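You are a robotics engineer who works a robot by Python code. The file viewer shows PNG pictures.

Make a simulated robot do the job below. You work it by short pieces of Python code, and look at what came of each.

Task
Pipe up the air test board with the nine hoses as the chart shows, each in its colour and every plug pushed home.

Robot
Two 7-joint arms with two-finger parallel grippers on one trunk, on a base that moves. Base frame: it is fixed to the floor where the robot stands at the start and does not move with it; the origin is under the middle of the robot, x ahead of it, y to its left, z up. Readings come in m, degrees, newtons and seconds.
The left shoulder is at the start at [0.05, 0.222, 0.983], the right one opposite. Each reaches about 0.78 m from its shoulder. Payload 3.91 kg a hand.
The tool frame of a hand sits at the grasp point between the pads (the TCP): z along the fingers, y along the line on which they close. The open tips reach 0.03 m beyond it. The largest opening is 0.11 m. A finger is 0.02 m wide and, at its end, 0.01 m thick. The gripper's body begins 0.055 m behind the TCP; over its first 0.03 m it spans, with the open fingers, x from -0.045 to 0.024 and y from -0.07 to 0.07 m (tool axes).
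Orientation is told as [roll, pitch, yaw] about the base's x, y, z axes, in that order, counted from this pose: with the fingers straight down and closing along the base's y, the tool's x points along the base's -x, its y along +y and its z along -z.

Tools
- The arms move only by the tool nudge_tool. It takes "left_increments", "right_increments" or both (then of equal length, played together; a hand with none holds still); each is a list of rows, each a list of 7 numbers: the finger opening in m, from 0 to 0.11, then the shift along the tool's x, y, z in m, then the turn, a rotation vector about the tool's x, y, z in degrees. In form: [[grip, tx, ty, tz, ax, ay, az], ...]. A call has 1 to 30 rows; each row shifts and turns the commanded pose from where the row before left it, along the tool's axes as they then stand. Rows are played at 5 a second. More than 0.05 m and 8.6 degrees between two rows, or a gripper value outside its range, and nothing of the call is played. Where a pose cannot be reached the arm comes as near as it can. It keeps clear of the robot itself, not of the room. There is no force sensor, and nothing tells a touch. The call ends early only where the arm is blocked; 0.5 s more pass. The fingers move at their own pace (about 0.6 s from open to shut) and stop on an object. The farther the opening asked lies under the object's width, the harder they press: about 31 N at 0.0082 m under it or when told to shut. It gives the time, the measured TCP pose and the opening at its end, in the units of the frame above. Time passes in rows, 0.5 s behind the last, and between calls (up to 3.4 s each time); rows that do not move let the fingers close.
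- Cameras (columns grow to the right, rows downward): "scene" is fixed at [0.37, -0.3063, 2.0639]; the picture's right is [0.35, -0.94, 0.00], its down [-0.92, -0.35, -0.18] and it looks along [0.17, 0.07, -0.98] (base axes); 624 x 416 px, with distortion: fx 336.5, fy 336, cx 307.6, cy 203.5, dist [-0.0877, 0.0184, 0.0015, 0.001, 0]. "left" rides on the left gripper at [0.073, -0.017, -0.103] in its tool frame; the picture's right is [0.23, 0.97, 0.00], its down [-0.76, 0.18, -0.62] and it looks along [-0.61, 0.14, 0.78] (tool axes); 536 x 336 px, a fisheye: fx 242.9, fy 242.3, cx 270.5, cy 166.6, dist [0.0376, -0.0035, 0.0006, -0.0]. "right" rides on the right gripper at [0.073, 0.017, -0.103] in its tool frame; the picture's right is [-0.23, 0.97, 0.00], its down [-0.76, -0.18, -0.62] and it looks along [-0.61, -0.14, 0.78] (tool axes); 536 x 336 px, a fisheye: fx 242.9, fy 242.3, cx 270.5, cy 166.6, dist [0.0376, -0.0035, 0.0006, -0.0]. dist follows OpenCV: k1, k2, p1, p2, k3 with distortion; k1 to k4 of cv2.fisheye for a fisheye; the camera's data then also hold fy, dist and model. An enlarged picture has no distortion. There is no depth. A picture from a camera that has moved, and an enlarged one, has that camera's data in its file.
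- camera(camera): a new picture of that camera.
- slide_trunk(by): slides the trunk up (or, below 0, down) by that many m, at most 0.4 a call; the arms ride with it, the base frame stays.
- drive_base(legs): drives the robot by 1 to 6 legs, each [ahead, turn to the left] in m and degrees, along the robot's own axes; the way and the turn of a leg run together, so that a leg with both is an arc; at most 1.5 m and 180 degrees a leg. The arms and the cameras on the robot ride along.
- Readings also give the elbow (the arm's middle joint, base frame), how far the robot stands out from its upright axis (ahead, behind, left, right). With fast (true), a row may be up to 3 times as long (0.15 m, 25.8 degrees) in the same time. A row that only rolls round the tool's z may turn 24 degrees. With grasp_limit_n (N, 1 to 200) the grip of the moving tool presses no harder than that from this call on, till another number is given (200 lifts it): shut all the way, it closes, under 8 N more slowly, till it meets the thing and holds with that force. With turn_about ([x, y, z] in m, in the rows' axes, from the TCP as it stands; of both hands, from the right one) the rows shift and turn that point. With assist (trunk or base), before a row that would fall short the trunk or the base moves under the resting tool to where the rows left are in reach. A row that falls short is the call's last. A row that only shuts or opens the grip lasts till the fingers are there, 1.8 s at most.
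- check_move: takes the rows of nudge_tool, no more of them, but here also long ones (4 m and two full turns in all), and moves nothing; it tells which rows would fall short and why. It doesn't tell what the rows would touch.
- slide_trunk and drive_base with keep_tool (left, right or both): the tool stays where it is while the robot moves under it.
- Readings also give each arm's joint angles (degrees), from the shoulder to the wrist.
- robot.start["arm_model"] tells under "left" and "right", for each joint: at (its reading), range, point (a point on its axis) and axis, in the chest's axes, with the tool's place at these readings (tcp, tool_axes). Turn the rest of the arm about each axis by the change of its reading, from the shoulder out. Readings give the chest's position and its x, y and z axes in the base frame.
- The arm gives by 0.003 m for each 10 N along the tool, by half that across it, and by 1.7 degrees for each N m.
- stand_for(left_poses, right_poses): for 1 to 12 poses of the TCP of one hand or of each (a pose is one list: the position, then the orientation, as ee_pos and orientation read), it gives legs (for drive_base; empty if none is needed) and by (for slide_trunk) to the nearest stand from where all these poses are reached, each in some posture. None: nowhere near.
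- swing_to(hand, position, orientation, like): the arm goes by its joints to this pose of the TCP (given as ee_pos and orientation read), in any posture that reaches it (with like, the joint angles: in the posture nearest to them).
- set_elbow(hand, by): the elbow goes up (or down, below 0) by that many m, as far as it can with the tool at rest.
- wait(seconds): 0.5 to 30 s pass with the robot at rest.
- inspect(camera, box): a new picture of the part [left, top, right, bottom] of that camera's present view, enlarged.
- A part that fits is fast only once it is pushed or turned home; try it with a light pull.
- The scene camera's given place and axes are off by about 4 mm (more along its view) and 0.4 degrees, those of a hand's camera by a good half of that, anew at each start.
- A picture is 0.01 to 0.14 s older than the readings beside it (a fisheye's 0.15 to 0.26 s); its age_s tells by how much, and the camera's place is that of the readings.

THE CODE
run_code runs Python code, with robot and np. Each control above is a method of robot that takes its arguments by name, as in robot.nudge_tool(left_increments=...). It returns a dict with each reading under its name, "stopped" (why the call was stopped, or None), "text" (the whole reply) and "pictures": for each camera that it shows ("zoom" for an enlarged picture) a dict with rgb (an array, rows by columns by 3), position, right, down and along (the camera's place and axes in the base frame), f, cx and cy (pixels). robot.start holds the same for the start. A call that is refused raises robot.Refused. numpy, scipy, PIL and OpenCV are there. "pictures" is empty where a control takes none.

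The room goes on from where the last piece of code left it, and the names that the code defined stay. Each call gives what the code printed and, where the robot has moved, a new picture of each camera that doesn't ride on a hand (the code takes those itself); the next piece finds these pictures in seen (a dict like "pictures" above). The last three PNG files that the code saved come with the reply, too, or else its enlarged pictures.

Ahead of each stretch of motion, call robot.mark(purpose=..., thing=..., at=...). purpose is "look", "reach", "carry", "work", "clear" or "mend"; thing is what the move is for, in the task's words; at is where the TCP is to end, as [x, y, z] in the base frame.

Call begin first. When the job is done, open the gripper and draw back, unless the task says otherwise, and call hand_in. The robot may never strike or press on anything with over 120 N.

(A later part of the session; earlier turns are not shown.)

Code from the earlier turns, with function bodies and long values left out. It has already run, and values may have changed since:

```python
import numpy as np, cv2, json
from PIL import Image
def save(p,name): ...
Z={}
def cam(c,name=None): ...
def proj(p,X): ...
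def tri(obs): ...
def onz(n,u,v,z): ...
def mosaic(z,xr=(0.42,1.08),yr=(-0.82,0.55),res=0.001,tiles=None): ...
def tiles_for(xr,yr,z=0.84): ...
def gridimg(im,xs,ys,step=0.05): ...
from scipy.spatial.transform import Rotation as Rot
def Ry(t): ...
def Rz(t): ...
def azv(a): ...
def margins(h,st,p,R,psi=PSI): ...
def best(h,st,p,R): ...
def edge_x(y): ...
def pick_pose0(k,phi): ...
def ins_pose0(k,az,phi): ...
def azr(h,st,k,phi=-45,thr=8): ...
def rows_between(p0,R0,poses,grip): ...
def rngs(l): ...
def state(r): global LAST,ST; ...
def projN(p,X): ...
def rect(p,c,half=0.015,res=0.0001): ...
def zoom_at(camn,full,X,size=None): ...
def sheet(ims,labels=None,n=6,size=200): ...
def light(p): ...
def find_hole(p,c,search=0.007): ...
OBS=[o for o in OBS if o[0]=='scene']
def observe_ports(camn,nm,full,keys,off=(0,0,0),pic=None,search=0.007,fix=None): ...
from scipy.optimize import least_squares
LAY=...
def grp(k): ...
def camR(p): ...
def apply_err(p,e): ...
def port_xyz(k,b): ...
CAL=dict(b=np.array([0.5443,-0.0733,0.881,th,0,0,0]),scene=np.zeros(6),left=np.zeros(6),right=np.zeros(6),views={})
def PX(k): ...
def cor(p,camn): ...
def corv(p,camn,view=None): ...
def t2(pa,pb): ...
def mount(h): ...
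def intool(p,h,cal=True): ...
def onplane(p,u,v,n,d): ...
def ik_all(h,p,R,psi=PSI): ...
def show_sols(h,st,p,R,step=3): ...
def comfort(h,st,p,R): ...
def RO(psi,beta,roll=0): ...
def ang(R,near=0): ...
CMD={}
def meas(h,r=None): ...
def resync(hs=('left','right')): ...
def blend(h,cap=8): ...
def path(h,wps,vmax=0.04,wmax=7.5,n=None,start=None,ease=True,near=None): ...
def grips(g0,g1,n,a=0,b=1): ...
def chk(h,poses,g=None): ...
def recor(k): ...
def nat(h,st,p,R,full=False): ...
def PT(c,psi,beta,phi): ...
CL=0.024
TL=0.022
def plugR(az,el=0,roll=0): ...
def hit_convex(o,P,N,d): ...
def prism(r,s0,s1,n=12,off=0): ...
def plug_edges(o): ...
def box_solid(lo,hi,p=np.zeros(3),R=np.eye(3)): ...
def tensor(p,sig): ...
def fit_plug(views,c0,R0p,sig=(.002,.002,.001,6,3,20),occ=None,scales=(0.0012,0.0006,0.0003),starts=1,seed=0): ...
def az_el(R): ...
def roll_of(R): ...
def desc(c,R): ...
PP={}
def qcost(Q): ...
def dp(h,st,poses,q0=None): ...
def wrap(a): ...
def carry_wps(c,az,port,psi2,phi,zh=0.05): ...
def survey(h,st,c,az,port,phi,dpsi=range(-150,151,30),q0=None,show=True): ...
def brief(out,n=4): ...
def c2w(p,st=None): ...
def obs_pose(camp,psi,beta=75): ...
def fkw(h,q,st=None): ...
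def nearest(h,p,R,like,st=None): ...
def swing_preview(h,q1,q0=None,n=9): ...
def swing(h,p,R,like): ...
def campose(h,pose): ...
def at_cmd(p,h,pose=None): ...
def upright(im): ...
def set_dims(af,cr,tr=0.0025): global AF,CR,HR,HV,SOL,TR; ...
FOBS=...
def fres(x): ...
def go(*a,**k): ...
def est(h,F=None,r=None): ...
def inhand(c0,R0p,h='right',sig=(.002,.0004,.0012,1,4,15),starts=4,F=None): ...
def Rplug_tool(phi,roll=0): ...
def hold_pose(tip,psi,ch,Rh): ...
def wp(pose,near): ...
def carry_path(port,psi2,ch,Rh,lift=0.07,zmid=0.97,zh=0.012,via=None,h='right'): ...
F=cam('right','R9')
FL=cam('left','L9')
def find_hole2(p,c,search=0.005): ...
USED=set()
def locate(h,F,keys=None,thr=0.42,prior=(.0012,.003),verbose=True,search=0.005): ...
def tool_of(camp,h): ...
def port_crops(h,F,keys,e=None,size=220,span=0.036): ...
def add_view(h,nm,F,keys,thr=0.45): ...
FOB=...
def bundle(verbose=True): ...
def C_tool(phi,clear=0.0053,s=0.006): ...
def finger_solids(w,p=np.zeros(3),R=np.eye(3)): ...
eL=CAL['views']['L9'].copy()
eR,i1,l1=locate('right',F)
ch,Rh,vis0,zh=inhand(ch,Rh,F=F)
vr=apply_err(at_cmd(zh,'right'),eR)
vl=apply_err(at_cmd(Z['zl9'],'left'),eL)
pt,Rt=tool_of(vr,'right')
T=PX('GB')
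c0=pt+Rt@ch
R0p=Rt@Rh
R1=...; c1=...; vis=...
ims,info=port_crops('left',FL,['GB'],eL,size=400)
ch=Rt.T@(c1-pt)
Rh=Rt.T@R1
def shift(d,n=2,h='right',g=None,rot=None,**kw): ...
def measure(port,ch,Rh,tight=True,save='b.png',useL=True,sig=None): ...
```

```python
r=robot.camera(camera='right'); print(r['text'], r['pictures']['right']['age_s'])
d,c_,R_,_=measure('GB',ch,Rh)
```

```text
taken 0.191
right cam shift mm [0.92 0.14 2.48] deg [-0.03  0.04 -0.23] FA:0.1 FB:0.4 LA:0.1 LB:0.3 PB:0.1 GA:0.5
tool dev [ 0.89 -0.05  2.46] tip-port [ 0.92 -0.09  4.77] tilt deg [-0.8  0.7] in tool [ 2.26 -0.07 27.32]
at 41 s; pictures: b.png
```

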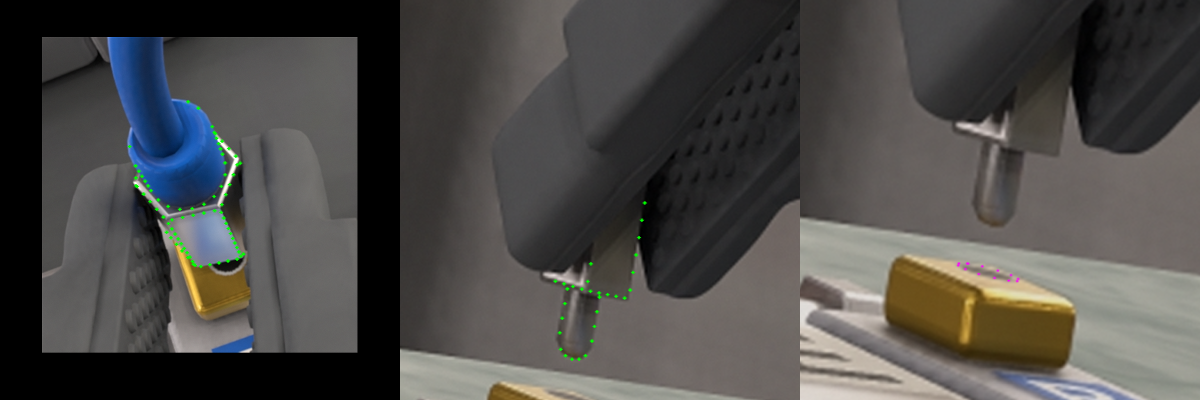

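```python
r=state(robot.wait(seconds=0.5)); print(r['time'],est('right'))
d,c_,R_,_=measure('GB',ch,Rh)
```

```text
41.0 [[ 0.96 -0.37  0.54 -0.09  0.07 -0.12]
 [-0.61 -1.57  0.7  -0.05  0.12 -0.18]]
right cam shift mm [ 0.52  0.29 -0.32] deg [-0.04  0.07 -0.18] FA:0.1 FB:0.3 LA:0.2 LB:0.2 PB:0.2 GA:0.3
tool dev [ 0.42  0.12 -0.36] tip-port [0.43 0.09 2.33] tilt deg [-0.7  0.7] in tool [ 2.49 -0.05 27.  ]
at 41 s; pictures: scene, b.png
```

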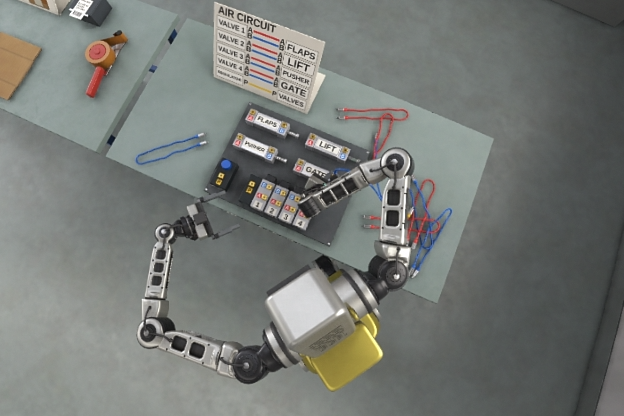

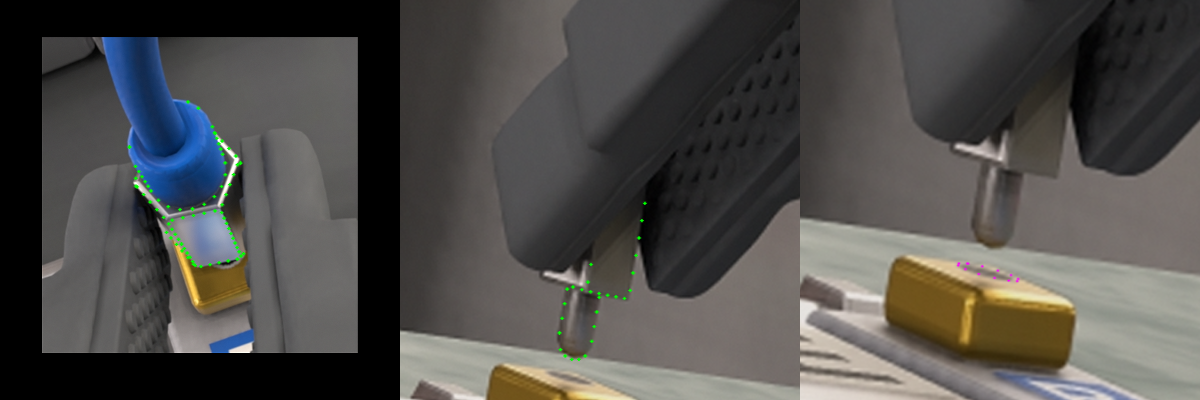

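```python
def shift(d,n=2,h='right',g=None,settle=2,**kw):
    p,R=CMD[h]; d=np.asarray(d,float); ts=np.r_[np.arange(1,n+1)/n,np.ones(settle)]
    return go(**{h:[(p+d*t,R) for t in ts],'gr' if h=='right' else 'gl':g},free=False,**kw)
def feed(lat,depth,n=3,settle=2,h='right'):
    p,R=CMD[h]; P=[(p+[lat[0],lat[1],-depth*t],R) for t in np.r_[np.arange(1,n+1)/n,np.ones(settle)]]
    return go(**{h:P},free=False)
feed(-d[:2],0.0075)
d,c_,R_,_=measure('GB',ch,Rh)
```

```text
right t=42.1 cmd [ 0.6869 -0.2791  0.9136] err mm [-0.8  0.7  1.7] deg [-0.2  -0.11 -0.29] w 0.0140 q [ 104   41 -124  125   60 -107  -29] elb [ 0.72 -0.44  1.17] chest 1.119
right cam shift mm [0.15 0.56 1.36] deg [-0.07 -0.18 -0.22] FB:0.3 LA:0.5 LB:0.0 PB:0.5 GA:0.6
tool dev [0.56 0.3  1.45] tip-port [ 0.2   0.2  -3.59] tilt deg [-0.9  0.8] in tool [ 2.3  -0.09 27.26]
at 42 s; pictures: scene, b.png
```

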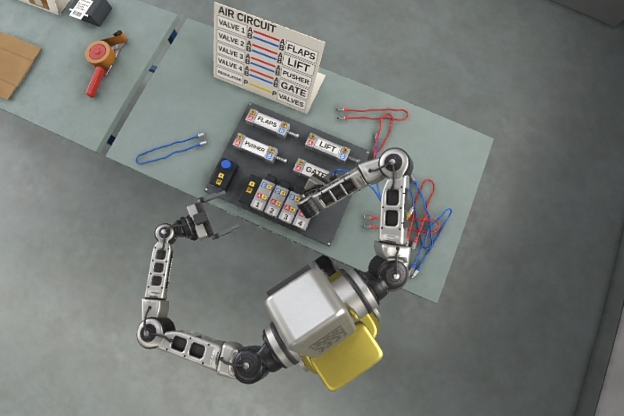

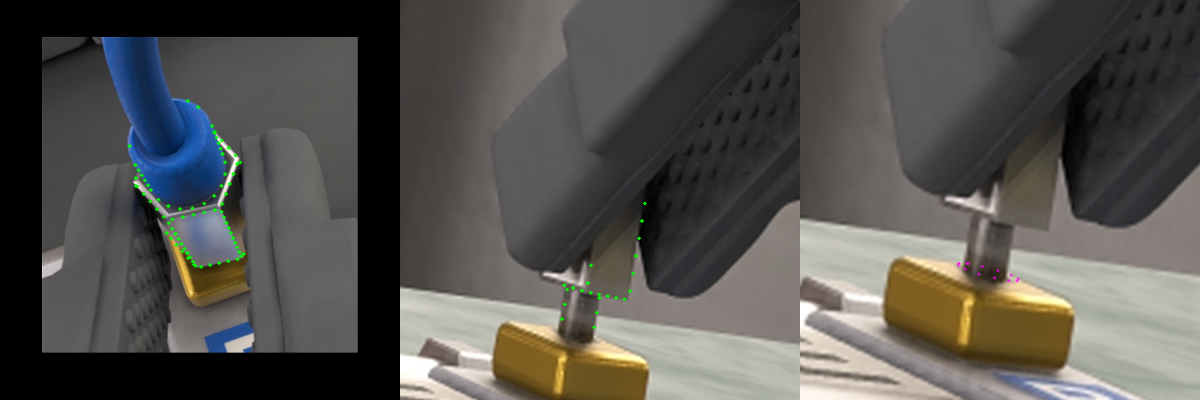

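```python
feed([0,0],0.0088)
d,c_,R_,_=measure('GB',ch,Rh)
```

```text
right t=43.2 cmd [ 0.6869 -0.2791  0.9048] err mm [ 0.4 -0.1  5.1] deg [ 0.1  -0.59 -0.14] w 0.0140 q [ 103   40 -124  125   59 -107  -28] elb [ 0.72 -0.44  1.16] chest 1.120
right cam shift mm [-0.32  0.27  4.48] deg [ 0.   -0.34 -0.12] LA:3.4 LB:1.4 GA:2.0
tool dev [0.4  0.21 4.67] tip-port [ 0.23  0.16 -9.12] tilt deg [-0.6  0.7] in tool [ 2.32 -0.08 27.31]
at 43 s; pictures: scene, b.png
```

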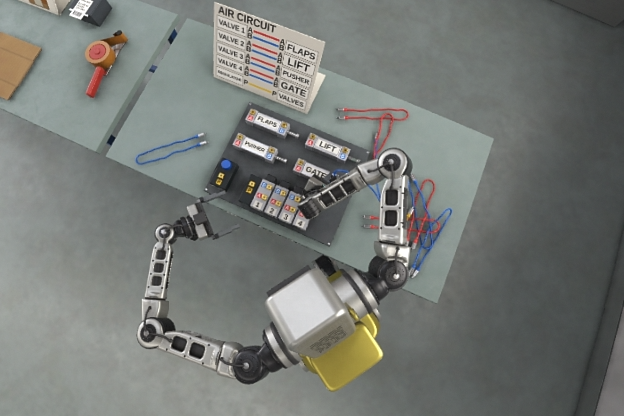

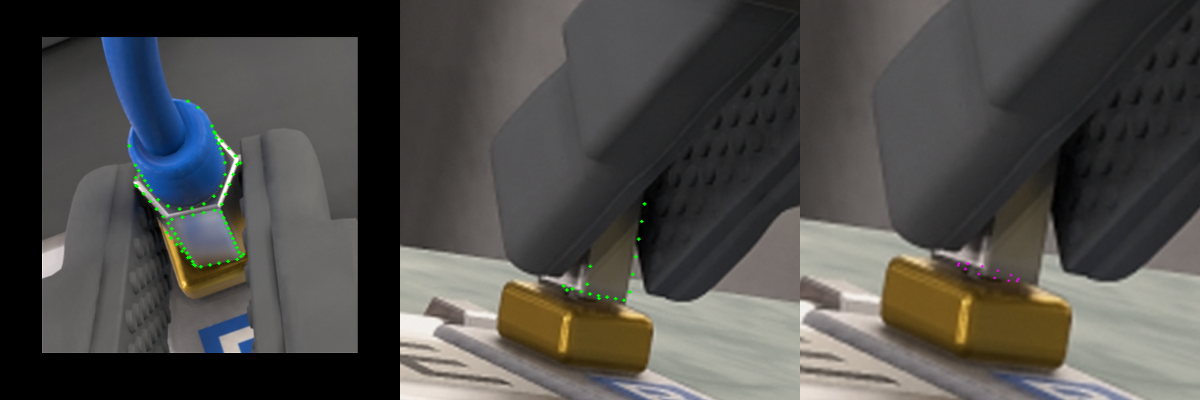

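```python
def gapview(port,FL=None,size=450,span=0.03,dz=0.002):
    FL=FL or cam('left');T=PX(port); z=zoom_at('left',apply_err(at_cmd(FL,'left'),eL),T,40); vl=apply_err(at_cmd(z,'left'),eL)
    x=np.cross(T-vl['position'],[0,0,1.]);x/=np.linalg.norm(x);g=(np.arange(size)/size-0.5)*span
    P=T+g[None,:,None]*x+(dz-g)[:,None,None]*np.array([0,0,1.]);uv=projN(vl,P).astype(np.float32);im=cv2.remap(vl['rgb'],uv[...,0],uv[...,1],cv2.INTER_CUBIC)
    im=(255*(im/255.)**0.7).astype(np.uint8)
    for k in range(-2,11,2): r_=int(size/2+(dz-k*1e-3)/span*size); cv2.line(im,(0,r_),(25 if k==0 else 10,r_),(0,255,0),1)
    return im
g0=gapview('GB')
feed([0,0],0.0025,n=2)
g1=gapview('GB')
d,c_,R_,_=measure('GB',ch,Rh)
Image.fromarray(np.hstack([g0,g1])).save('a.png')
```

```text
right t=44.1 cmd [ 0.6869 -0.2791  0.9023] err mm [-2.   0.4  6.3] deg [ 0.14 -0.7  -0.06] w 0.0140 q [ 103   40 -124  125   59 -107  -28] elb [ 0.72 -0.44  1.16] chest 1.120
right cam shift mm [1.43 1.88 2.39] deg [ 0.21 -0.12 -0.03] GA:0.2
tool dev [1.69 2.3  2.49] tip-port [  0.58   2.23 -12.63] tilt deg [-1.3  0.7] in tool [ 2.89  0.14 26.04]
at 44 s; pictures: scene, b.png, a.png
```

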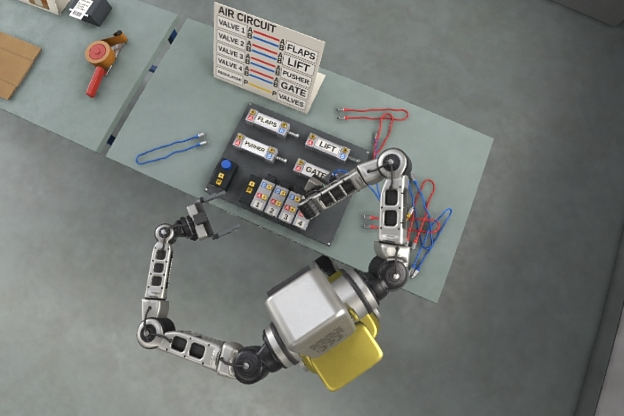

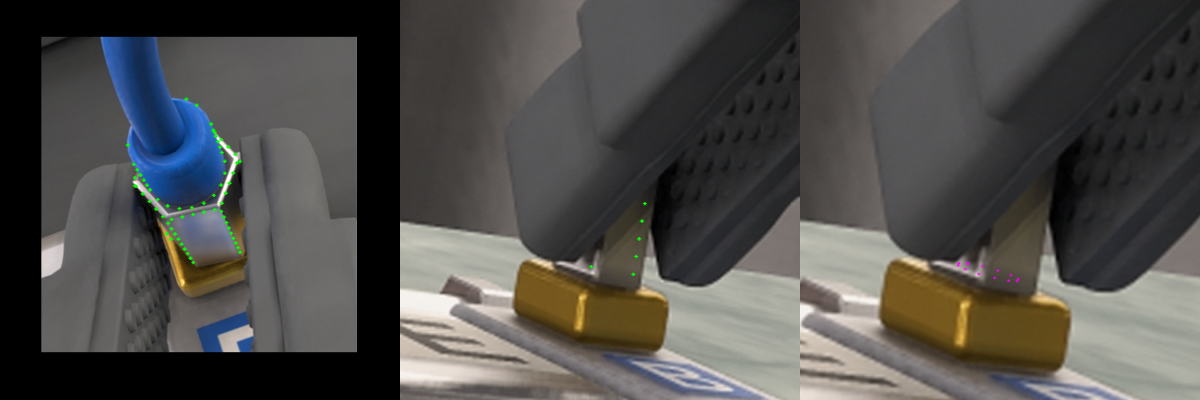

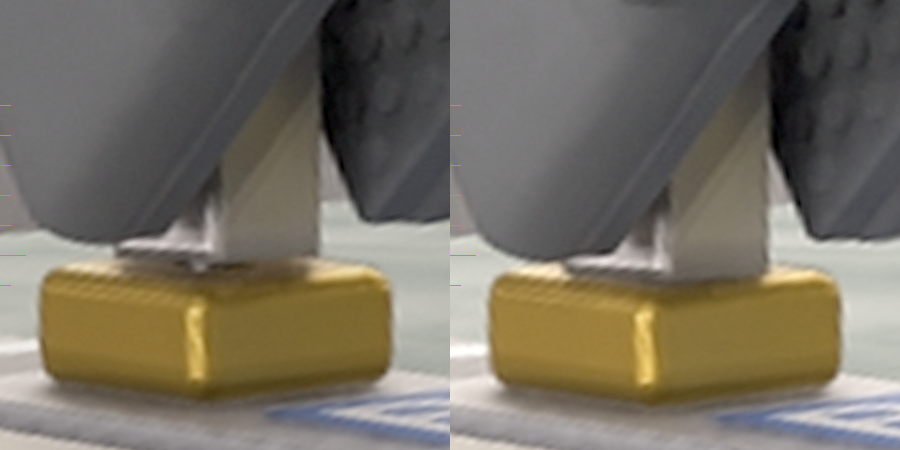

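```python
robot.mark(purpose='work',thing='light pull on the blue plug in GATE B',at=(CMD['right'][0]+[0,0,0.0085]).tolist())
feed([0,0],-0.0085,n=2)
g2=gapview('GB')
d,c_,R_,_=measure('GB',ch,Rh)
Image.fromarray(np.hstack([g1,g2])).save('a.png')
```

```text
right t=45.0 cmd [ 0.6869 -0.2791  0.9108] err mm [ 1.1 -0.6 -2.2] deg [0.06 0.75 0.18] w 0.0140 q [ 104   41 -124  125   60 -106  -29] elb [ 0.72 -0.44  1.17] chest 1.119
right cam shift mm [ 1.58  0.22 -2.02] deg [0.07 0.5  0.  ] FB:0.7 LA:0.6 LB:0.2 PB:0.8 GA:1.2
tool dev [ 0.54  0.36 -2.28] tip-port [-0.43  0.26 -9.91] tilt deg [-1.5  0.6] in tool [ 2.54  0.03 26.83]
at 45 s; pictures: scene, b.png, a.png
```

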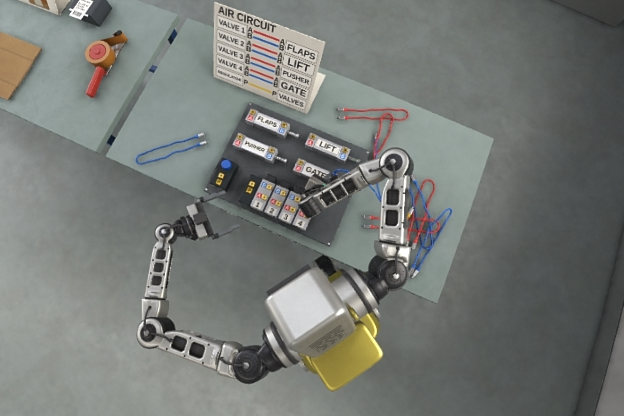

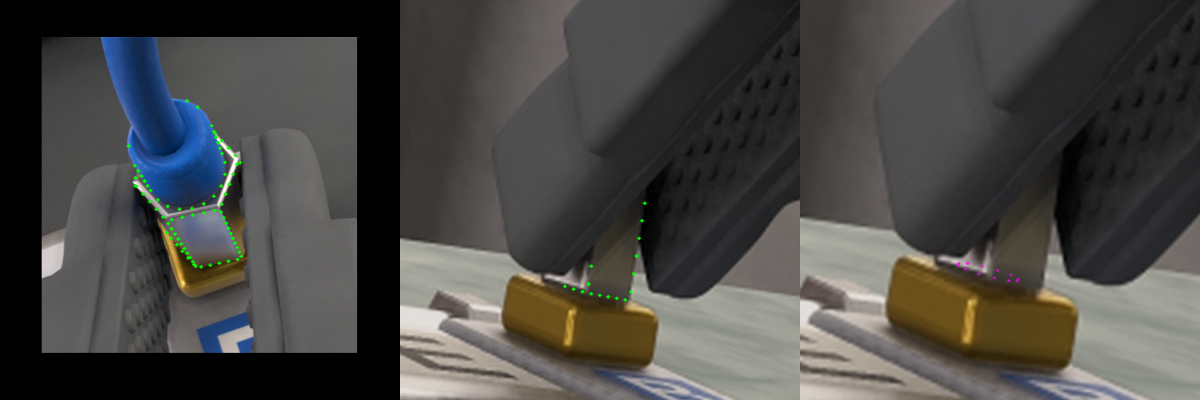

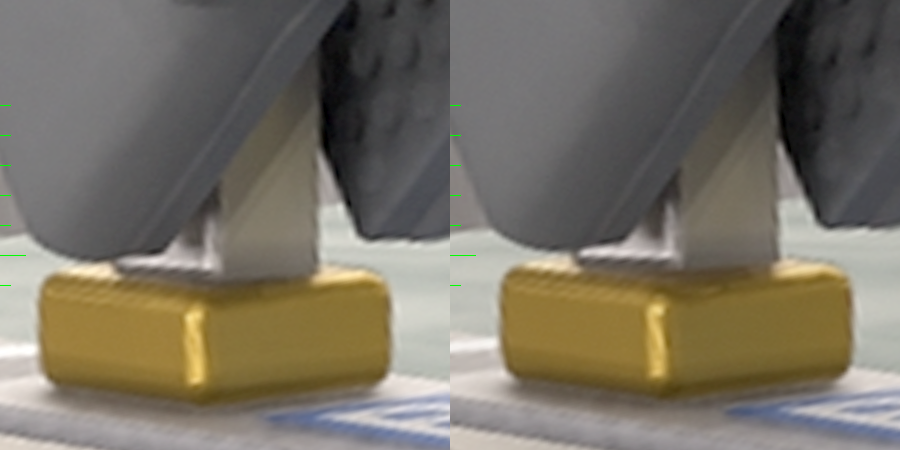

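```python
USED.add('GB')
def smap(xr=(0.45,1.12),yr=(-0.82,-0.15),z=0.827,res=0.0007,name='map.png'):
    global TS_
    TS_=[cor(t,'scene') for t in tiles_for(xr,yr)]; im,xs,ys=mosaic(z,xr,yr,res,tiles=TS_); Image.fromarray(gridimg(im,xs,ys)).save(name)
smap()
z=robot.inspect(camera='right',box=[250,0,450,150])['pictures']['zoom']; save(z,'a.png')
```

```text
at 45 s; pictures: map.png, a.png
```

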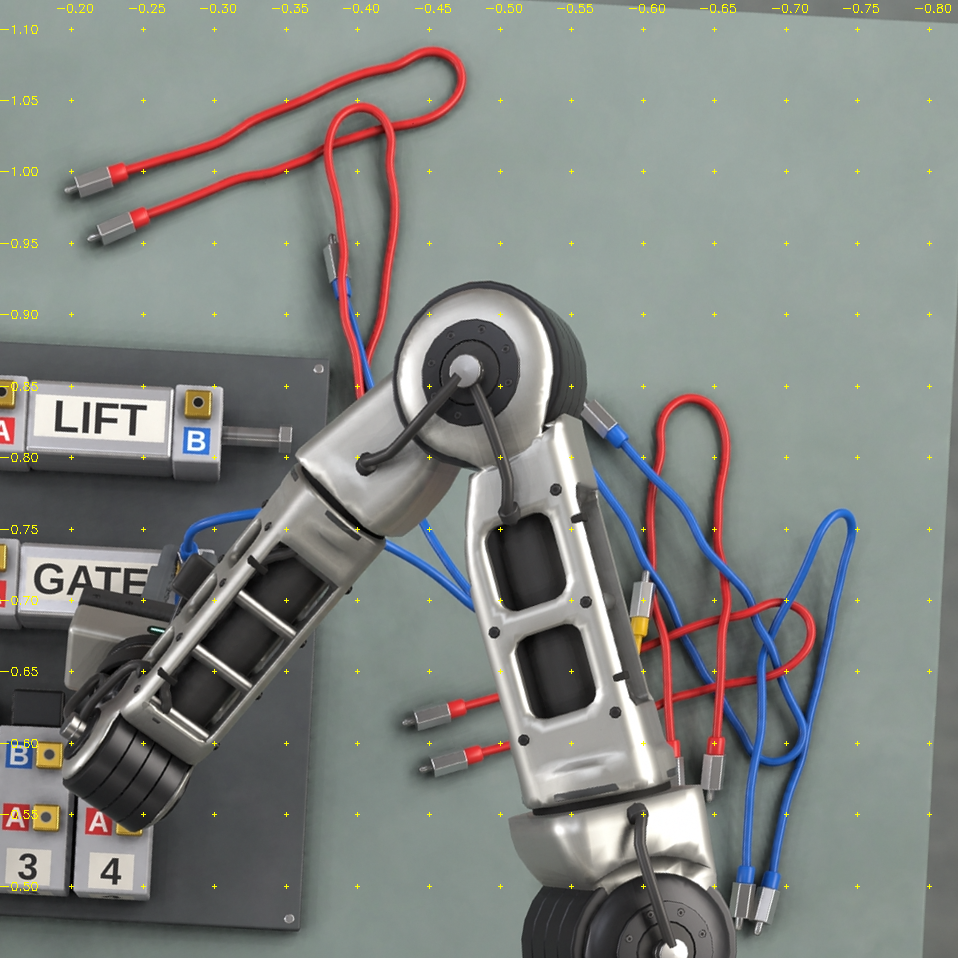

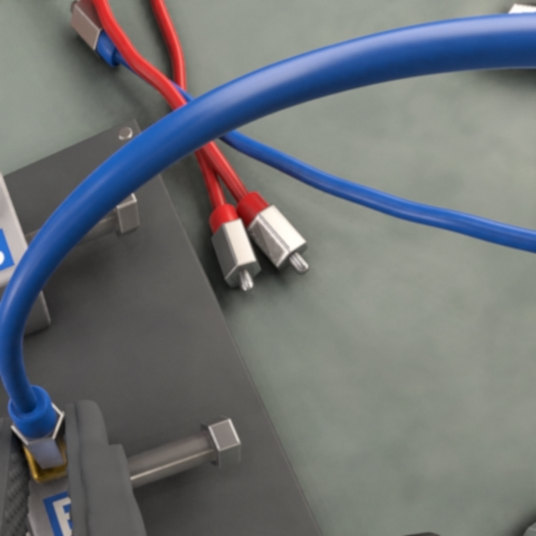

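```python
S=cam('scene');F=cam('right')
z=zoom_at('scene',S,[0.92,-0.39,0.83],60); Z['zsb']=z; a=z['rgb']
z=zoom_at('right',F,[0.885,-0.395,0.83],70); Z['zrb']=z; b=z['rgb']
z=zoom_at('right',F,[0.80,-0.395,0.83],60); Z['zrc']=z; c_=z['rgb']
save(Z['zsb'],'a.png'); Image.fromarray(np.hstack([b,c_])).save('b.png'); save(F,'c.png')
```

```text
Traceback (most recent call last):
  File "code63", line 4, in <module>
    z=zoom_at('right',F,[0.885,-0.395,0.83],70); Z['zrb']=z; b=z['rgb']
                                                               ~^^^^^^^
TypeError: 'NoneType' object is not subscriptable
at 45 s; pictures: 483_zoom.png
```

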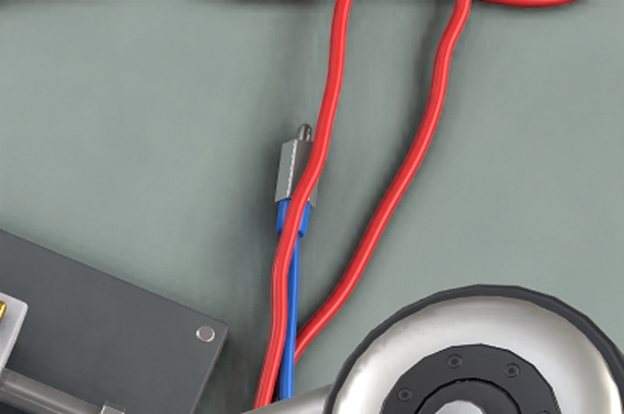

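```python
eR,_,_=locate('right',F); Fc=apply_err(at_cmd(F,'right'),eR)
za=Z['za']=robot.inspect(camera='right',box=[290,0,400,100])['pictures']['zoom']; va=apply_err(at_cmd(za,'right'),eR); save(za,'a.png')
```

```text
right cam shift mm [ 1.56  0.23 -2.02] deg [0.06 0.5  0.  ] FB:0.7 LA:0.6 LB:0.2 PB:0.8 GA:1.1
at 45 s; pictures: a.png
```

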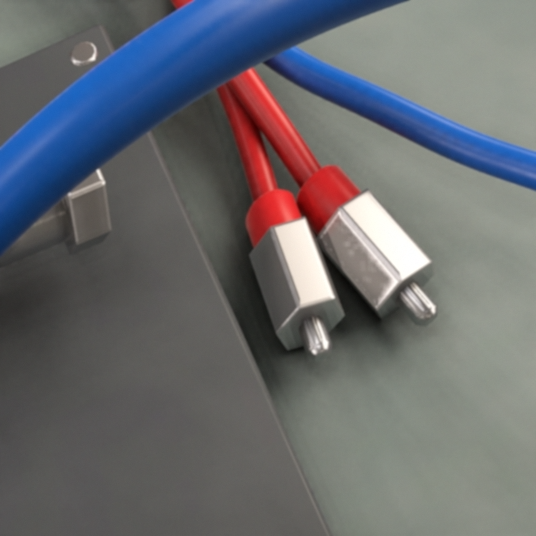

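```python
ZP=0.8272
def init2(v,tip,rear,zt=ZP,zr=ZP):
    a=onz(v,*tip,zt);b=onz(v,*rear,zr);d=(a-b)/np.linalg.norm(a-b)
    return b+(a-b)*CL/(CL+TL),plugR(np.degrees(np.arctan2(d[1],d[0])),np.degrees(np.arcsin(d[2]))),np.linalg.norm(a-b)
ims=[]
for k,tip,rear in (('R2u',(428,315),(320,178)),('R2l',(320,350),(268,205))):
    c,R,L=init2(va,tip,rear); c,R,sc,vis=fit_plug([va],c,R,sig=(.003,.003,.003,5,6,20),starts=8); PP[k]=(c,R); print(k,round(L,4),desc(c,R),round(sc,3)); ims+=vis
vs=cor(Z['zsb'],'scene'); c,R,L=init2(vs,(305,123),(290,236)); c,R,sc,vis=fit_plug([vs],c,R,sig=(.002,.002,.0003,5,2,15),starts=4); PP['B2b']=(c,R); print(L,desc(c,R)); ims+=vis
Image.fromarray(sheet(ims,None,3,400)).save('a.png')
print('board edge',onz(va,330,535,0.8325),onz(va,105,27,0.8325))
for k in ('R2u','R2l','B2b'):
  for port in ('GA','4A','4B'):
    if (k=='B2b')!=(port=='4B'): continue
    az=az_el(PP[k][1])[0]%360 if k!='B2b' else az_el(PP[k][1])[0]
    print(k,port); survey('right',ST,PP[k][0],az,port,-52,dpsi=range(-180,181,30),show=4)
```

```text
R2u 0.0449 c [ 0.7779 -0.4125  0.8262] az -170.6 el -0.3 roll -1 0.371
R2l 0.0413 c [ 0.7784 -0.3928  0.8282] az 170.4 el 5.2 roll -3 0.397
0.04672392892076267 c [ 0.935  -0.386   0.8272] az 11.0 el -0.6 roll 5
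board edge [ 0.7163 -0.3714  0.8325] [ 0.8644 -0.3803  0.8325]
R2u GA
   dpsi   90 az_ins   99 cost   192 marg 13 [  95   69 -123   69  -53   94   37] [  87   72 -105  108  -78   23  -22]
   dpsi   30 az_ins   39 cost   196 marg 13 [  95   69 -123   69  127  -94 -143] [  83   52 -102  123   24  -80  -82]
   dpsi   60 az_ins   69 cost   197 marg 13 [  95   69 -123   69  127  -94 -143] [  89   68 -109  123   28  -42 -110]
   dpsi    0 az_ins    9 cost   216 marg 14 [  95   69 -123   69  127  -94 -143] [  98   30 -118  109   46  -97  -51]
R2u 4A
   dpsi  180 az_ins -170 cost   260 marg 13 [  95   69 -123   69  -53   94   37] [  88   51 -104   96  -40   80 -103]
   dpsi  150 az_ins  159 cost   330 marg 11 [  95   69 -123   69  -53   94   37] [  88   68 -107  113  -43   56  -84]
   dpsi  -30 az_ins  -20 cost   443 marg 11 [  95   69 -123   69  127  -94 -143] [ 114   -7 -129  112  102  -96    0]
   dpsi  -60 az_ins  -50 cost   473 marg 12 [ 101   67 -133   69  131  -92 -145] [ 111   -4 -131   95  119 -100    5]
R2l GA
   dpsi   60 az_ins   50 cost   185 marg 17 [  98   72 -126   72  134  -87 -129] [  90   58 -110  125   23  -66  -87]
   dpsi   90 az_ins   80 cost   190 marg 19 [  98   72 -126   72  134  -87 -129] [  89   71 -108  119   43  -29 -132]
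   dpsi   30 az_ins   20 cost   192 marg 17 [  98   72 -126   72  134  -87 -129] [  89   39 -108  116   34  -96  -64]
   dpsi    0 az_ins   -9 cost   218 marg 15 [  98   72 -126   72  134  -87 -129] [ 105   16 -129   95   69  -95  -38]
R2l 4A
   dpsi  180 az_ins  170 cost   283 marg 13 [  98   72 -126   72  -46   87   51] [  88   62 -105  107  -41   65  -92]
   dpsi    0 az_ins   -9 cost   396 marg 11 [  98   72 -126   72  134  -87 -129] [ 115   -7 -128  119   95  -95   -2]
   dpsi  -30 az_ins  -39 cost   438 marg  8 [  98   72 -126   72  134  -87 -129] [ 112   -5 -130  101  113  -99    3]
   dpsi  150 az_ins  140 cost   454 marg  5 [-60 123  10  72 -19  77  36] [-56 111  30 126 -32  29 -84]
B2b 4B
   dpsi  -30 az_ins  161 cost   229 marg  9 [ -44  109    9  102 -133   44  -84] [ -57  128   25  105   -9   54 -116]
   dpsi  -60 az_ins  131 cost   235 marg 17 [ -44  109    9  102 -133   44  -84] [-42 111  13 124 -22  26 -91]
   dpsi    0 az_ins -168 cost   348 marg  6 [ 115   82 -141  102 -135   52  -95] [  81   52  -95   87  -44   91 -106]
   dpsi  150 az_ins  -18 cost   405 marg 10 [  1  68  -5 102  35 -70  61] [ 115    0 -132  115   95  -96   -4]
at 45 s; pictures: a.png
```

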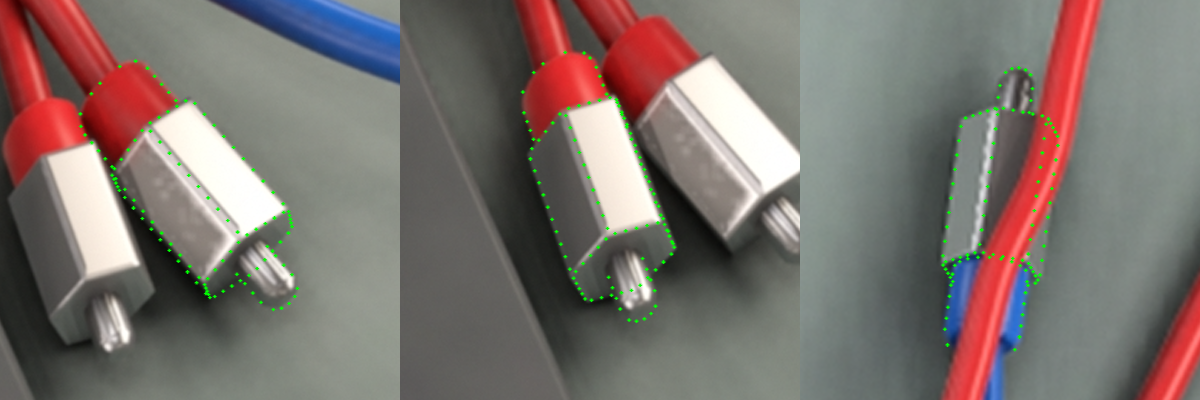

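```python
print([onz(va,*uv,0.824) for uv in [(290,60),(400,115),(536,170)]])
def settle(P,n=2): return list(P)+[P[-1]]*n
def release(open_to=0.027,dz=-0.002):
    p,R=CMD['right']; p=p+[0,0,dz]
    return [(p,R),(p,R),(p,R)],[0.0,open_to,open_to]
def leave_wps(start,back=0.035):
    p,R=start;a=ang(R,170); return [(p-back*R[:,2]+[0,0,0.004],a[0],a[1])]
phi=-52; c,R=PP['R2u']; c=c.copy(); c[2]=ZP; az=az_el(R)[0]%360
Pr,Gr=release(); w=leave_wps(Pr[-1])+[(np.array([0.69,-0.30,1.04]),172,-25),(np.array([0.79,-0.39,1.03]),184,20),(PT(c+[0,0,0.07]-0.015*azv(az),az,38,phi),az,38),(PT(c+[0,0,0.028],az,38,phi),az,38)]
P=path('right',w,start=Pr[-1],near=168); cost,Q,mn=dp('right',ST,P,LAST['right_joint angles']); print(len(P),cost,mn,Q[-1].round(),Q[:,5].round()); t=chk('right',Pr+P);print(t)
if 'short' not in t:
    robot.mark(purpose='clear',thing='blue plug in GATE B',at=w[0][0].tolist())
    go(right=Pr+P[:3],gr=Gr+[0.027]*3,free=False) if False else None
    robot.mark(purpose='reach',thing='far red hose, first plug',at=PT(c,az,38,phi).tolist())
    go(right=Pr+settle(P),gr=Gr+[0.027]*(len(P)+2))
    F=cam('right','a'); FL=cam('left'); z=robot.inspect(camera='left',box=[170,0,330,120])['pictures']['zoom']; Image.fromarray(np.hstack([upright(z['rgb']),gapview('GB',FL,536)])).save('b.png')
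```

```text
[array([ 0.8391, -0.42  ,  0.824 ]), array([ 0.8112, -0.4354,  0.824 ]), array([ 0.7822, -0.4546,  0.824 ])]
17 391.38398692669904 8.196637069150228 [ 105.   69. -130.   72.  129.  -96. -142.] [-102. -102.  -97.  -96.  -95.  -94.  -94.  -96. -100. -101. -105. -106. -107. -106. -103.  -98.  -96.]
every row is in reach
right t=49.7 cmd [ 0.7941 -0.4098  0.8792] err mm [-0.2  0.9 -0.3] deg [-0.06 -0.11 -0.05] w 0.0271 q [  99   71 -121   71  125  -99 -140] elb [ 0.72 -0.59  1.13] chest 1.119
at 50 s; pictures: scene, a.png, b.png
```

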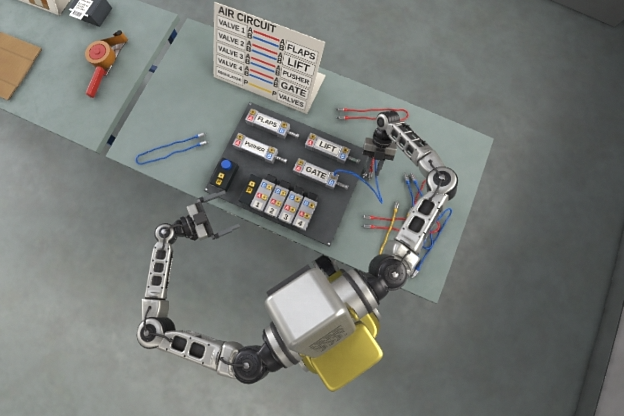

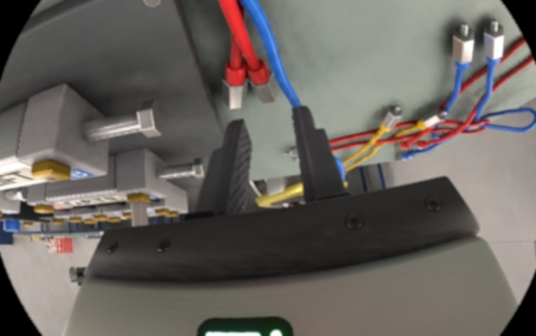

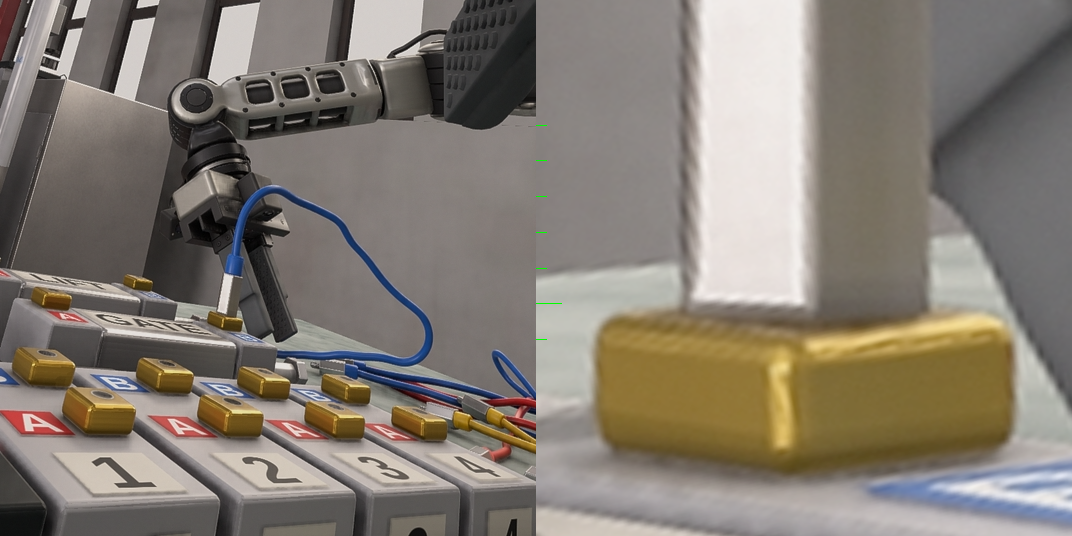

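```python
def look_plug(c,R,extra=(),sig=(.002,.002,.0004,4,3,12),starts=4,size=90,h='right',F=None):
    F=F or cam(h); z=zoom_at(h,at_cmd(F,h),c,size); v=at_cmd(z,h)
    c1,R1,sc,vis=fit_plug([v]+list(extra),c,R,sig=sig,starts=starts,occ=finger_solids(LAST[h+'_gripper_width'],*CMD[h]) if not extra else None,scales=(0.0012,0.0006,0.0003,0.00015)); print(desc(c1,R1),'sc %.3f'%sc)
    return c1,R1,vis,v
ims=[]
for k in ('R2u','R2l'):
    c,R=PP[k]; c=np.array([c[0],c[1],ZP])
    c1,R1,vis,v=look_plug(c,R); ims+=vis
    c2,R2,vis,v=look_plug(c1,R1,[va],sig=(.002,.002,.0015,3,3,8)); ims+=vis; PP[k]=(c1,R1)
Image.fromarray(sheet(ims,None,3,400)).save('a.png')
vb=at_cmd(zoom_at('right',at_cmd(F,'right'),[0.79,-0.43,0.825],110),'right'); save(vb,'b.png')
```

```text
c [ 0.7785 -0.4124  0.8271] az -169.9 el -1.4 roll -0 sc 0.239
c [ 0.7777 -0.4124  0.8265] az -170.0 el -1.0 roll -1 sc 0.265
c [ 0.7787 -0.3935  0.8272] az 170.2 el 4.7 roll 2 sc 0.265
c [ 0.7789 -0.3934  0.8273] az 170.3 el 5.0 roll -2 sc 0.283
at 50 s; pictures: a.png, b.png
```

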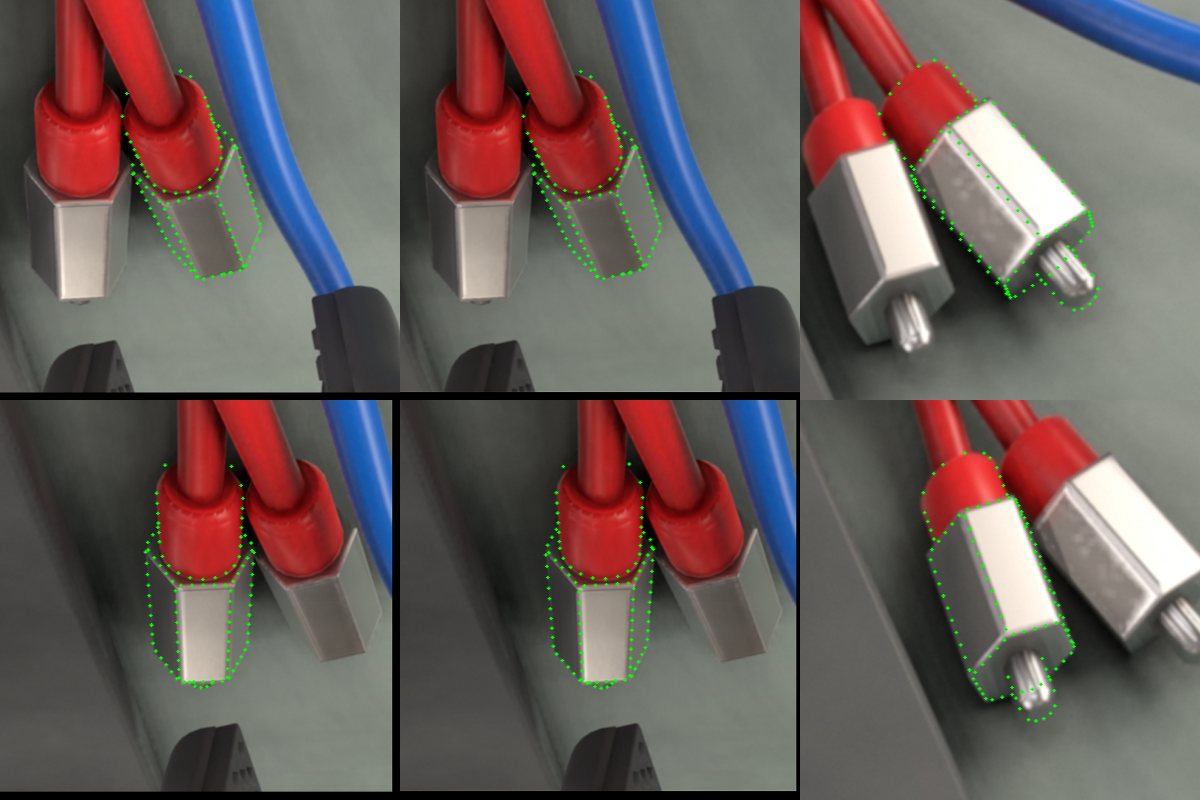

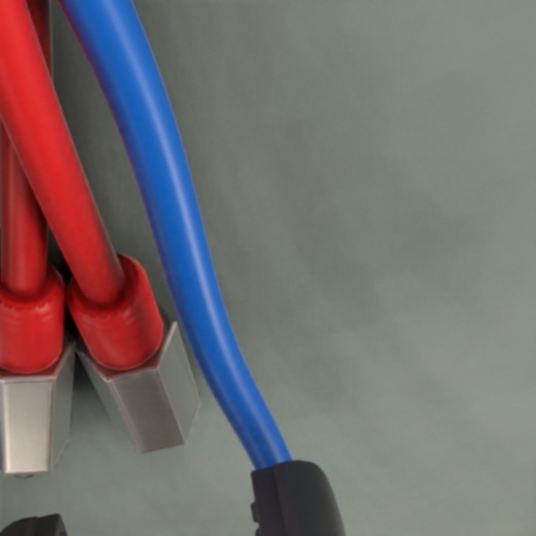

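```python
def curve3(v1,pts1,v2,pts2):
    pts2=np.array(pts2,float); t=np.linspace(0,len(pts2)-1,200); Q=np.stack([np.interp(t,np.arange(len(pts2)),pts2[:,i]) for i in (0,1)],1); out=[]
    for u in pts1:
        rs=[tri([(v1,*u),(v2,*q)]) for q in Q]; X,e=min(rs,key=lambda r:r[1][0]); out.append((X.round(4),e[0]))
    return out
for o in curve3(vb,[(97,0),(150,130),(183,240),(220,355),(272,460)],va,[(270,50),(290,60),(340,88),(400,115),(470,148),(536,170),(600,185)]): print(o)
```

```text
(array([ 0.8406, -0.4125,  0.8282]), 0.0018)
(array([ 0.8306, -0.4148,  0.8326]), 0.0)
(array([ 0.8178, -0.4178,  0.8357]), 0.0)
(array([ 0.8013, -0.4221,  0.8403]), 0.0)
(array([ 0.7792, -0.4301,  0.8448]), 0.0001)
at 50 s; pictures: none, as the robot has not moved
```

```python
ZT=0.8205
c=np.array([0.7781,-0.4124,ZP]); az=190.0; phi=-52; Rg=RO(az,38); ey=Rg[:,1]; ex=azv(az)
def corner_pose(a,g,H,s): 
    q=c+ex*s+ey*(a+g/2); q[2]=ZT+H; return (q-Rg@np.array([0.0098,0,0.0295]),Rg)
steps=[(-0.0057,0.008,0.029,0.000),(-0.0057,0.008,0.025,0.001),(-0.0057,0.008,0.019,0.002),(-0.0057,0.008,0.0165,0.002),(-0.0057,0.017,0.016,0.002),(-0.0057,0.026,0.016,0.002),(-0.0057,0.026,0.013,0.002),(-0.0057,0.026,0.0106,0.002),(-0.002,0.026,0.0102,0.002),(0.003,0.026,0.0100,0.001),(0.0078,0.026,0.0100,0.000),(0.004,0.026,0.0105,-0.001)]
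P=[corner_pose(*s_) for s_ in steps]; G=[s_[1] for s_ in steps]; print(chk('right',P))
robot.mark(purpose='reach',thing='far red hose, first plug (eased off its twin)',at=P[-1][0].tolist())
go(right=settle(P),gr=G+[G[-1]]*2,free=False)
F=cam('right')
c1,R1,vis,v=look_plug(c+ey*0.012,plugR(az+8),sig=(.002,.003,.0005,8,3,25),starts=8,F=F)
Image.fromarray(sheet(vis+[v['rgb']],None,2,536)).save('a.png')
```

```text
every row is in reach
right t=52.6 cmd [ 0.7923 -0.4272  0.8603] err mm [1.  0.3 0.6] deg [-0.08 -0.01 -0.14] w 0.0263 q [  95   72 -121   72  124  -96 -143] elb [ 0.73 -0.6   1.12] chest 1.124
c [ 0.7809 -0.4233  0.827 ] az -167.3 el -0.9 roll 0 sc 0.264
at 53 s; pictures: scene, a.png
```

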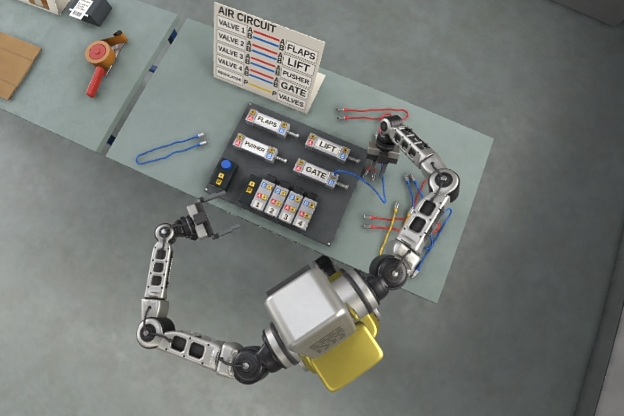

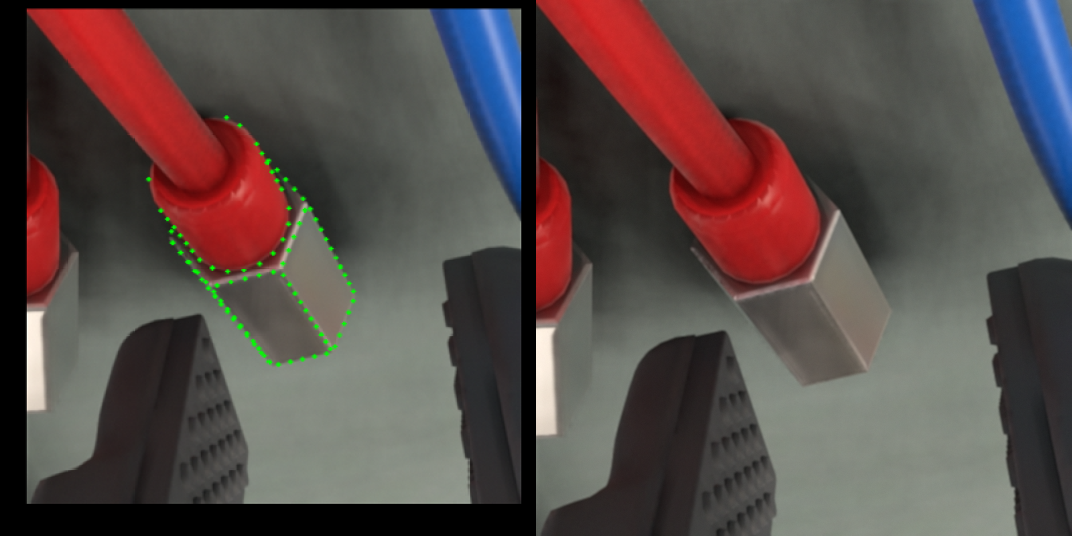

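```python
def grasp(c,az,phi,g=0.022,off=0.0,n=2,el=0,clear=0.0053):
    b=90-abs(phi)-el; R=RO(az,b); pg=np.asarray(c)-R@C_tool(phi,clear)
    P=path('right',[(pg+R[:,1]*off,az,b)],n=n,ease=False,near=az); P+= [(pg+R[:,1]*off,R),(pg,R),(pg,R)]
    go(right=P,gr=[g]*(n+1)+[0.0,0.0],free=False)
    ch,Rh,vis,z=inhand(C_tool(phi,clear),Rplug_tool(phi),sig=(.0015,.0004,.001,1,3,15)); Image.fromarray(sheet([vis,z['rgb']],None,2,400)).save('a.png'); return ch,Rh
def options(port,ch,Rh,psis,**kw):
    for psi2 in psis:
        P=carry_path(port,psi2,ch,Rh,**kw); cost,Q,mn=dp('right',ST,P,LAST['right_joint angles']); print(psi2,len(P),int(cost),round(mn),None if Q is None else Q[-1].round(),chk('right',P)[:130])
ch,Rh=grasp([c1[0],c1[1],ZP],192.7,phi,g=0.0195,off=0.0007)
options('GA',ch,Rh,(170,185,200,215),zmid=1.02)
```

```text
right t=54.1 cmd [ 0.7969 -0.4197  0.8512] err mm [0.1 0.7 0.7] deg [-0.1   0.08  0.06] w 0.0142 q [  93   69 -121   68  124  -96 -146] elb [ 0.73 -0.58  1.12] chest 1.124
in hand c [ 2.8   0.15 28.66] phi -51.1 side 0.4 roll -0 tip [-14.31   0.3   42.48] sc 0.289
170 17 213 14 [ 108.   17. -128.   96.   71.  -95.  -39.] every row is in reach
185 16 213 14 [ 111.   23. -130.  107.   61.  -89.  -43.] every row is in reach
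200 16 218 13 [ 106.   34. -124.  117.   45.  -88.  -55.] every row is in reach
215 17 206 12 [  86.   50. -101.  123.   29.  -85.  -80.] every row is in reach
at 54 s; pictures: scene, a.png
```

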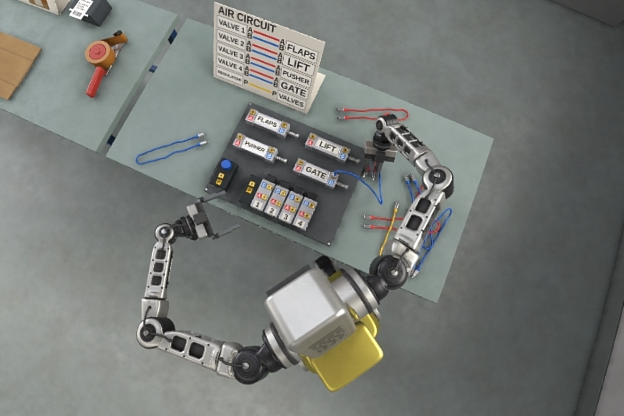

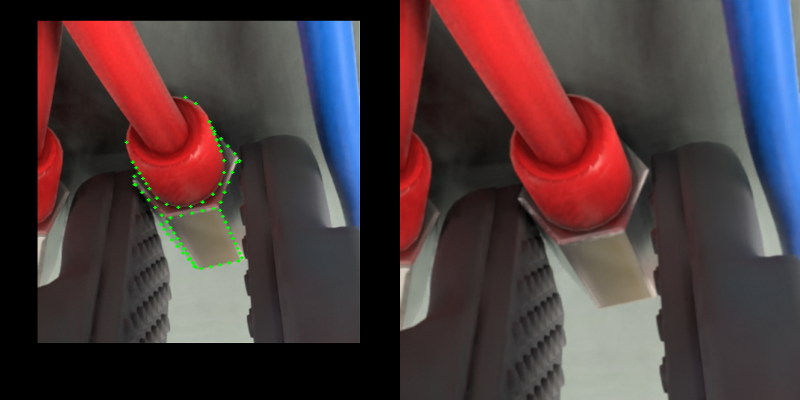

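```python
def locate(h,F,keys=None,thr=0.42,prior=(.0012,.003),verbose=True,search=0.005,e0=None):
    base0=at_cmd(F,h)
    if e0 is None:
        rp=cor(F,h);R=camR(base0);e0=np.r_[R.T@(rp['position']-base0['position']),Rot.from_matrix(R.T@camR(rp)).as_rotvec()]
        if np.linalg.norm(e0[:3])<0.0025 and np.linalg.norm(e0[3:])<0.006: e0=e0*0.3
    base=apply_err(base0,e0); obs=[];ims=[];lb=[]
    for k in (keys or [k for k in LAY if k not in USED]):
        c=PX(k); d=np.linalg.norm(c-base['position'])
        if (base['position'][2]-c[2])/d<0.3: continue
        z=zoom_at(h,base,c,int(np.clip(0.05/d*243,44,90)))
        if z is None: continue
        z=apply_err(at_cmd(z,h),e0); uv,sc,vis=find_hole2(z,c,search)
        if sc>0.25: ims.append(vis);lb.append('%s %.2f'%(k,sc))
        if sc>thr: obs.append((k,np.array([(uv[0]-z['cx'])/z['f'],(uv[1]-z['cy'])/z['f']])))
    R=camR(base0);t=base0['position']
    def f(e,obs):
        D=(np.array([PX(k) for k,_ in obs]).reshape(-1,3)-t-R@e[:3])@(R@Rot.from_rotvec(e[3:]).as_matrix()); n=np.array([o for _,o in obs]).reshape(-1,2)
        return np.r_[((D[:,:2]/D[:,2:]-n)/(0.0004*(1+(n**2).sum(1,keepdims=True)))).ravel(),(e-e0)[:3]/prior[0],(e-e0)[3:]/prior[1]]
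    while True:
        s=least_squares(f,e0,args=(obs,),x_scale=1e-3); rr=np.linalg.norm(s.fun[:-6].reshape(-1,2),axis=1)
        if len(obs)>3 and rr.max()>2.5: obs.pop(int(rr.argmax()))
        else: break
    if verbose: print(h,'cam shift mm',(R@s.x[:3]*1e3).round(2),'deg',np.degrees(R@s.x[3:]).round(2),' '.join('%s:%.1f'%(o[0],r) for o,r in zip(obs,rr)))
    return s.x,ims,lb
P=carry_path('GA',190,ch,Rh,zmid=0.965,via=(0.785,-0.25),zh=0.005); t=chk('right',P); print(t)
if 'short' not in t:
    robot.mark(purpose='carry',thing='red hose plug to GATE A',at=P[-1][0].tolist())
    go(right=settle(P))
    d,ch,Rh,_=measure('GA',ch,Rh,tight=False)
```

```text
every row is in reach
right t=57.8 cmd [ 0.692  -0.1556  0.9234] err mm [ 0.7 -1.5 -0.6] deg [0.02 0.07 0.04] w 0.0142 q [ 108   28 -128  111   54  -90  -46] elb [ 0.69 -0.38  1.2 ] chest 1.123
right cam shift mm [ 0.5  -0.84 -0.47] deg [ 0.11  0.02 -0.  ] FA:0.3 FB:0.4 LA:0.0 LB:0.1 PA:0.1 PB:0.3 RP:0.1
tool dev [ 0.45 -0.63 -0.44] tip-port [ 0.25 -0.75  3.88] tilt deg [-1.  0.] in tool [ 2.4   0.15 29.11]
at 58 s; pictures: scene, b.png
```

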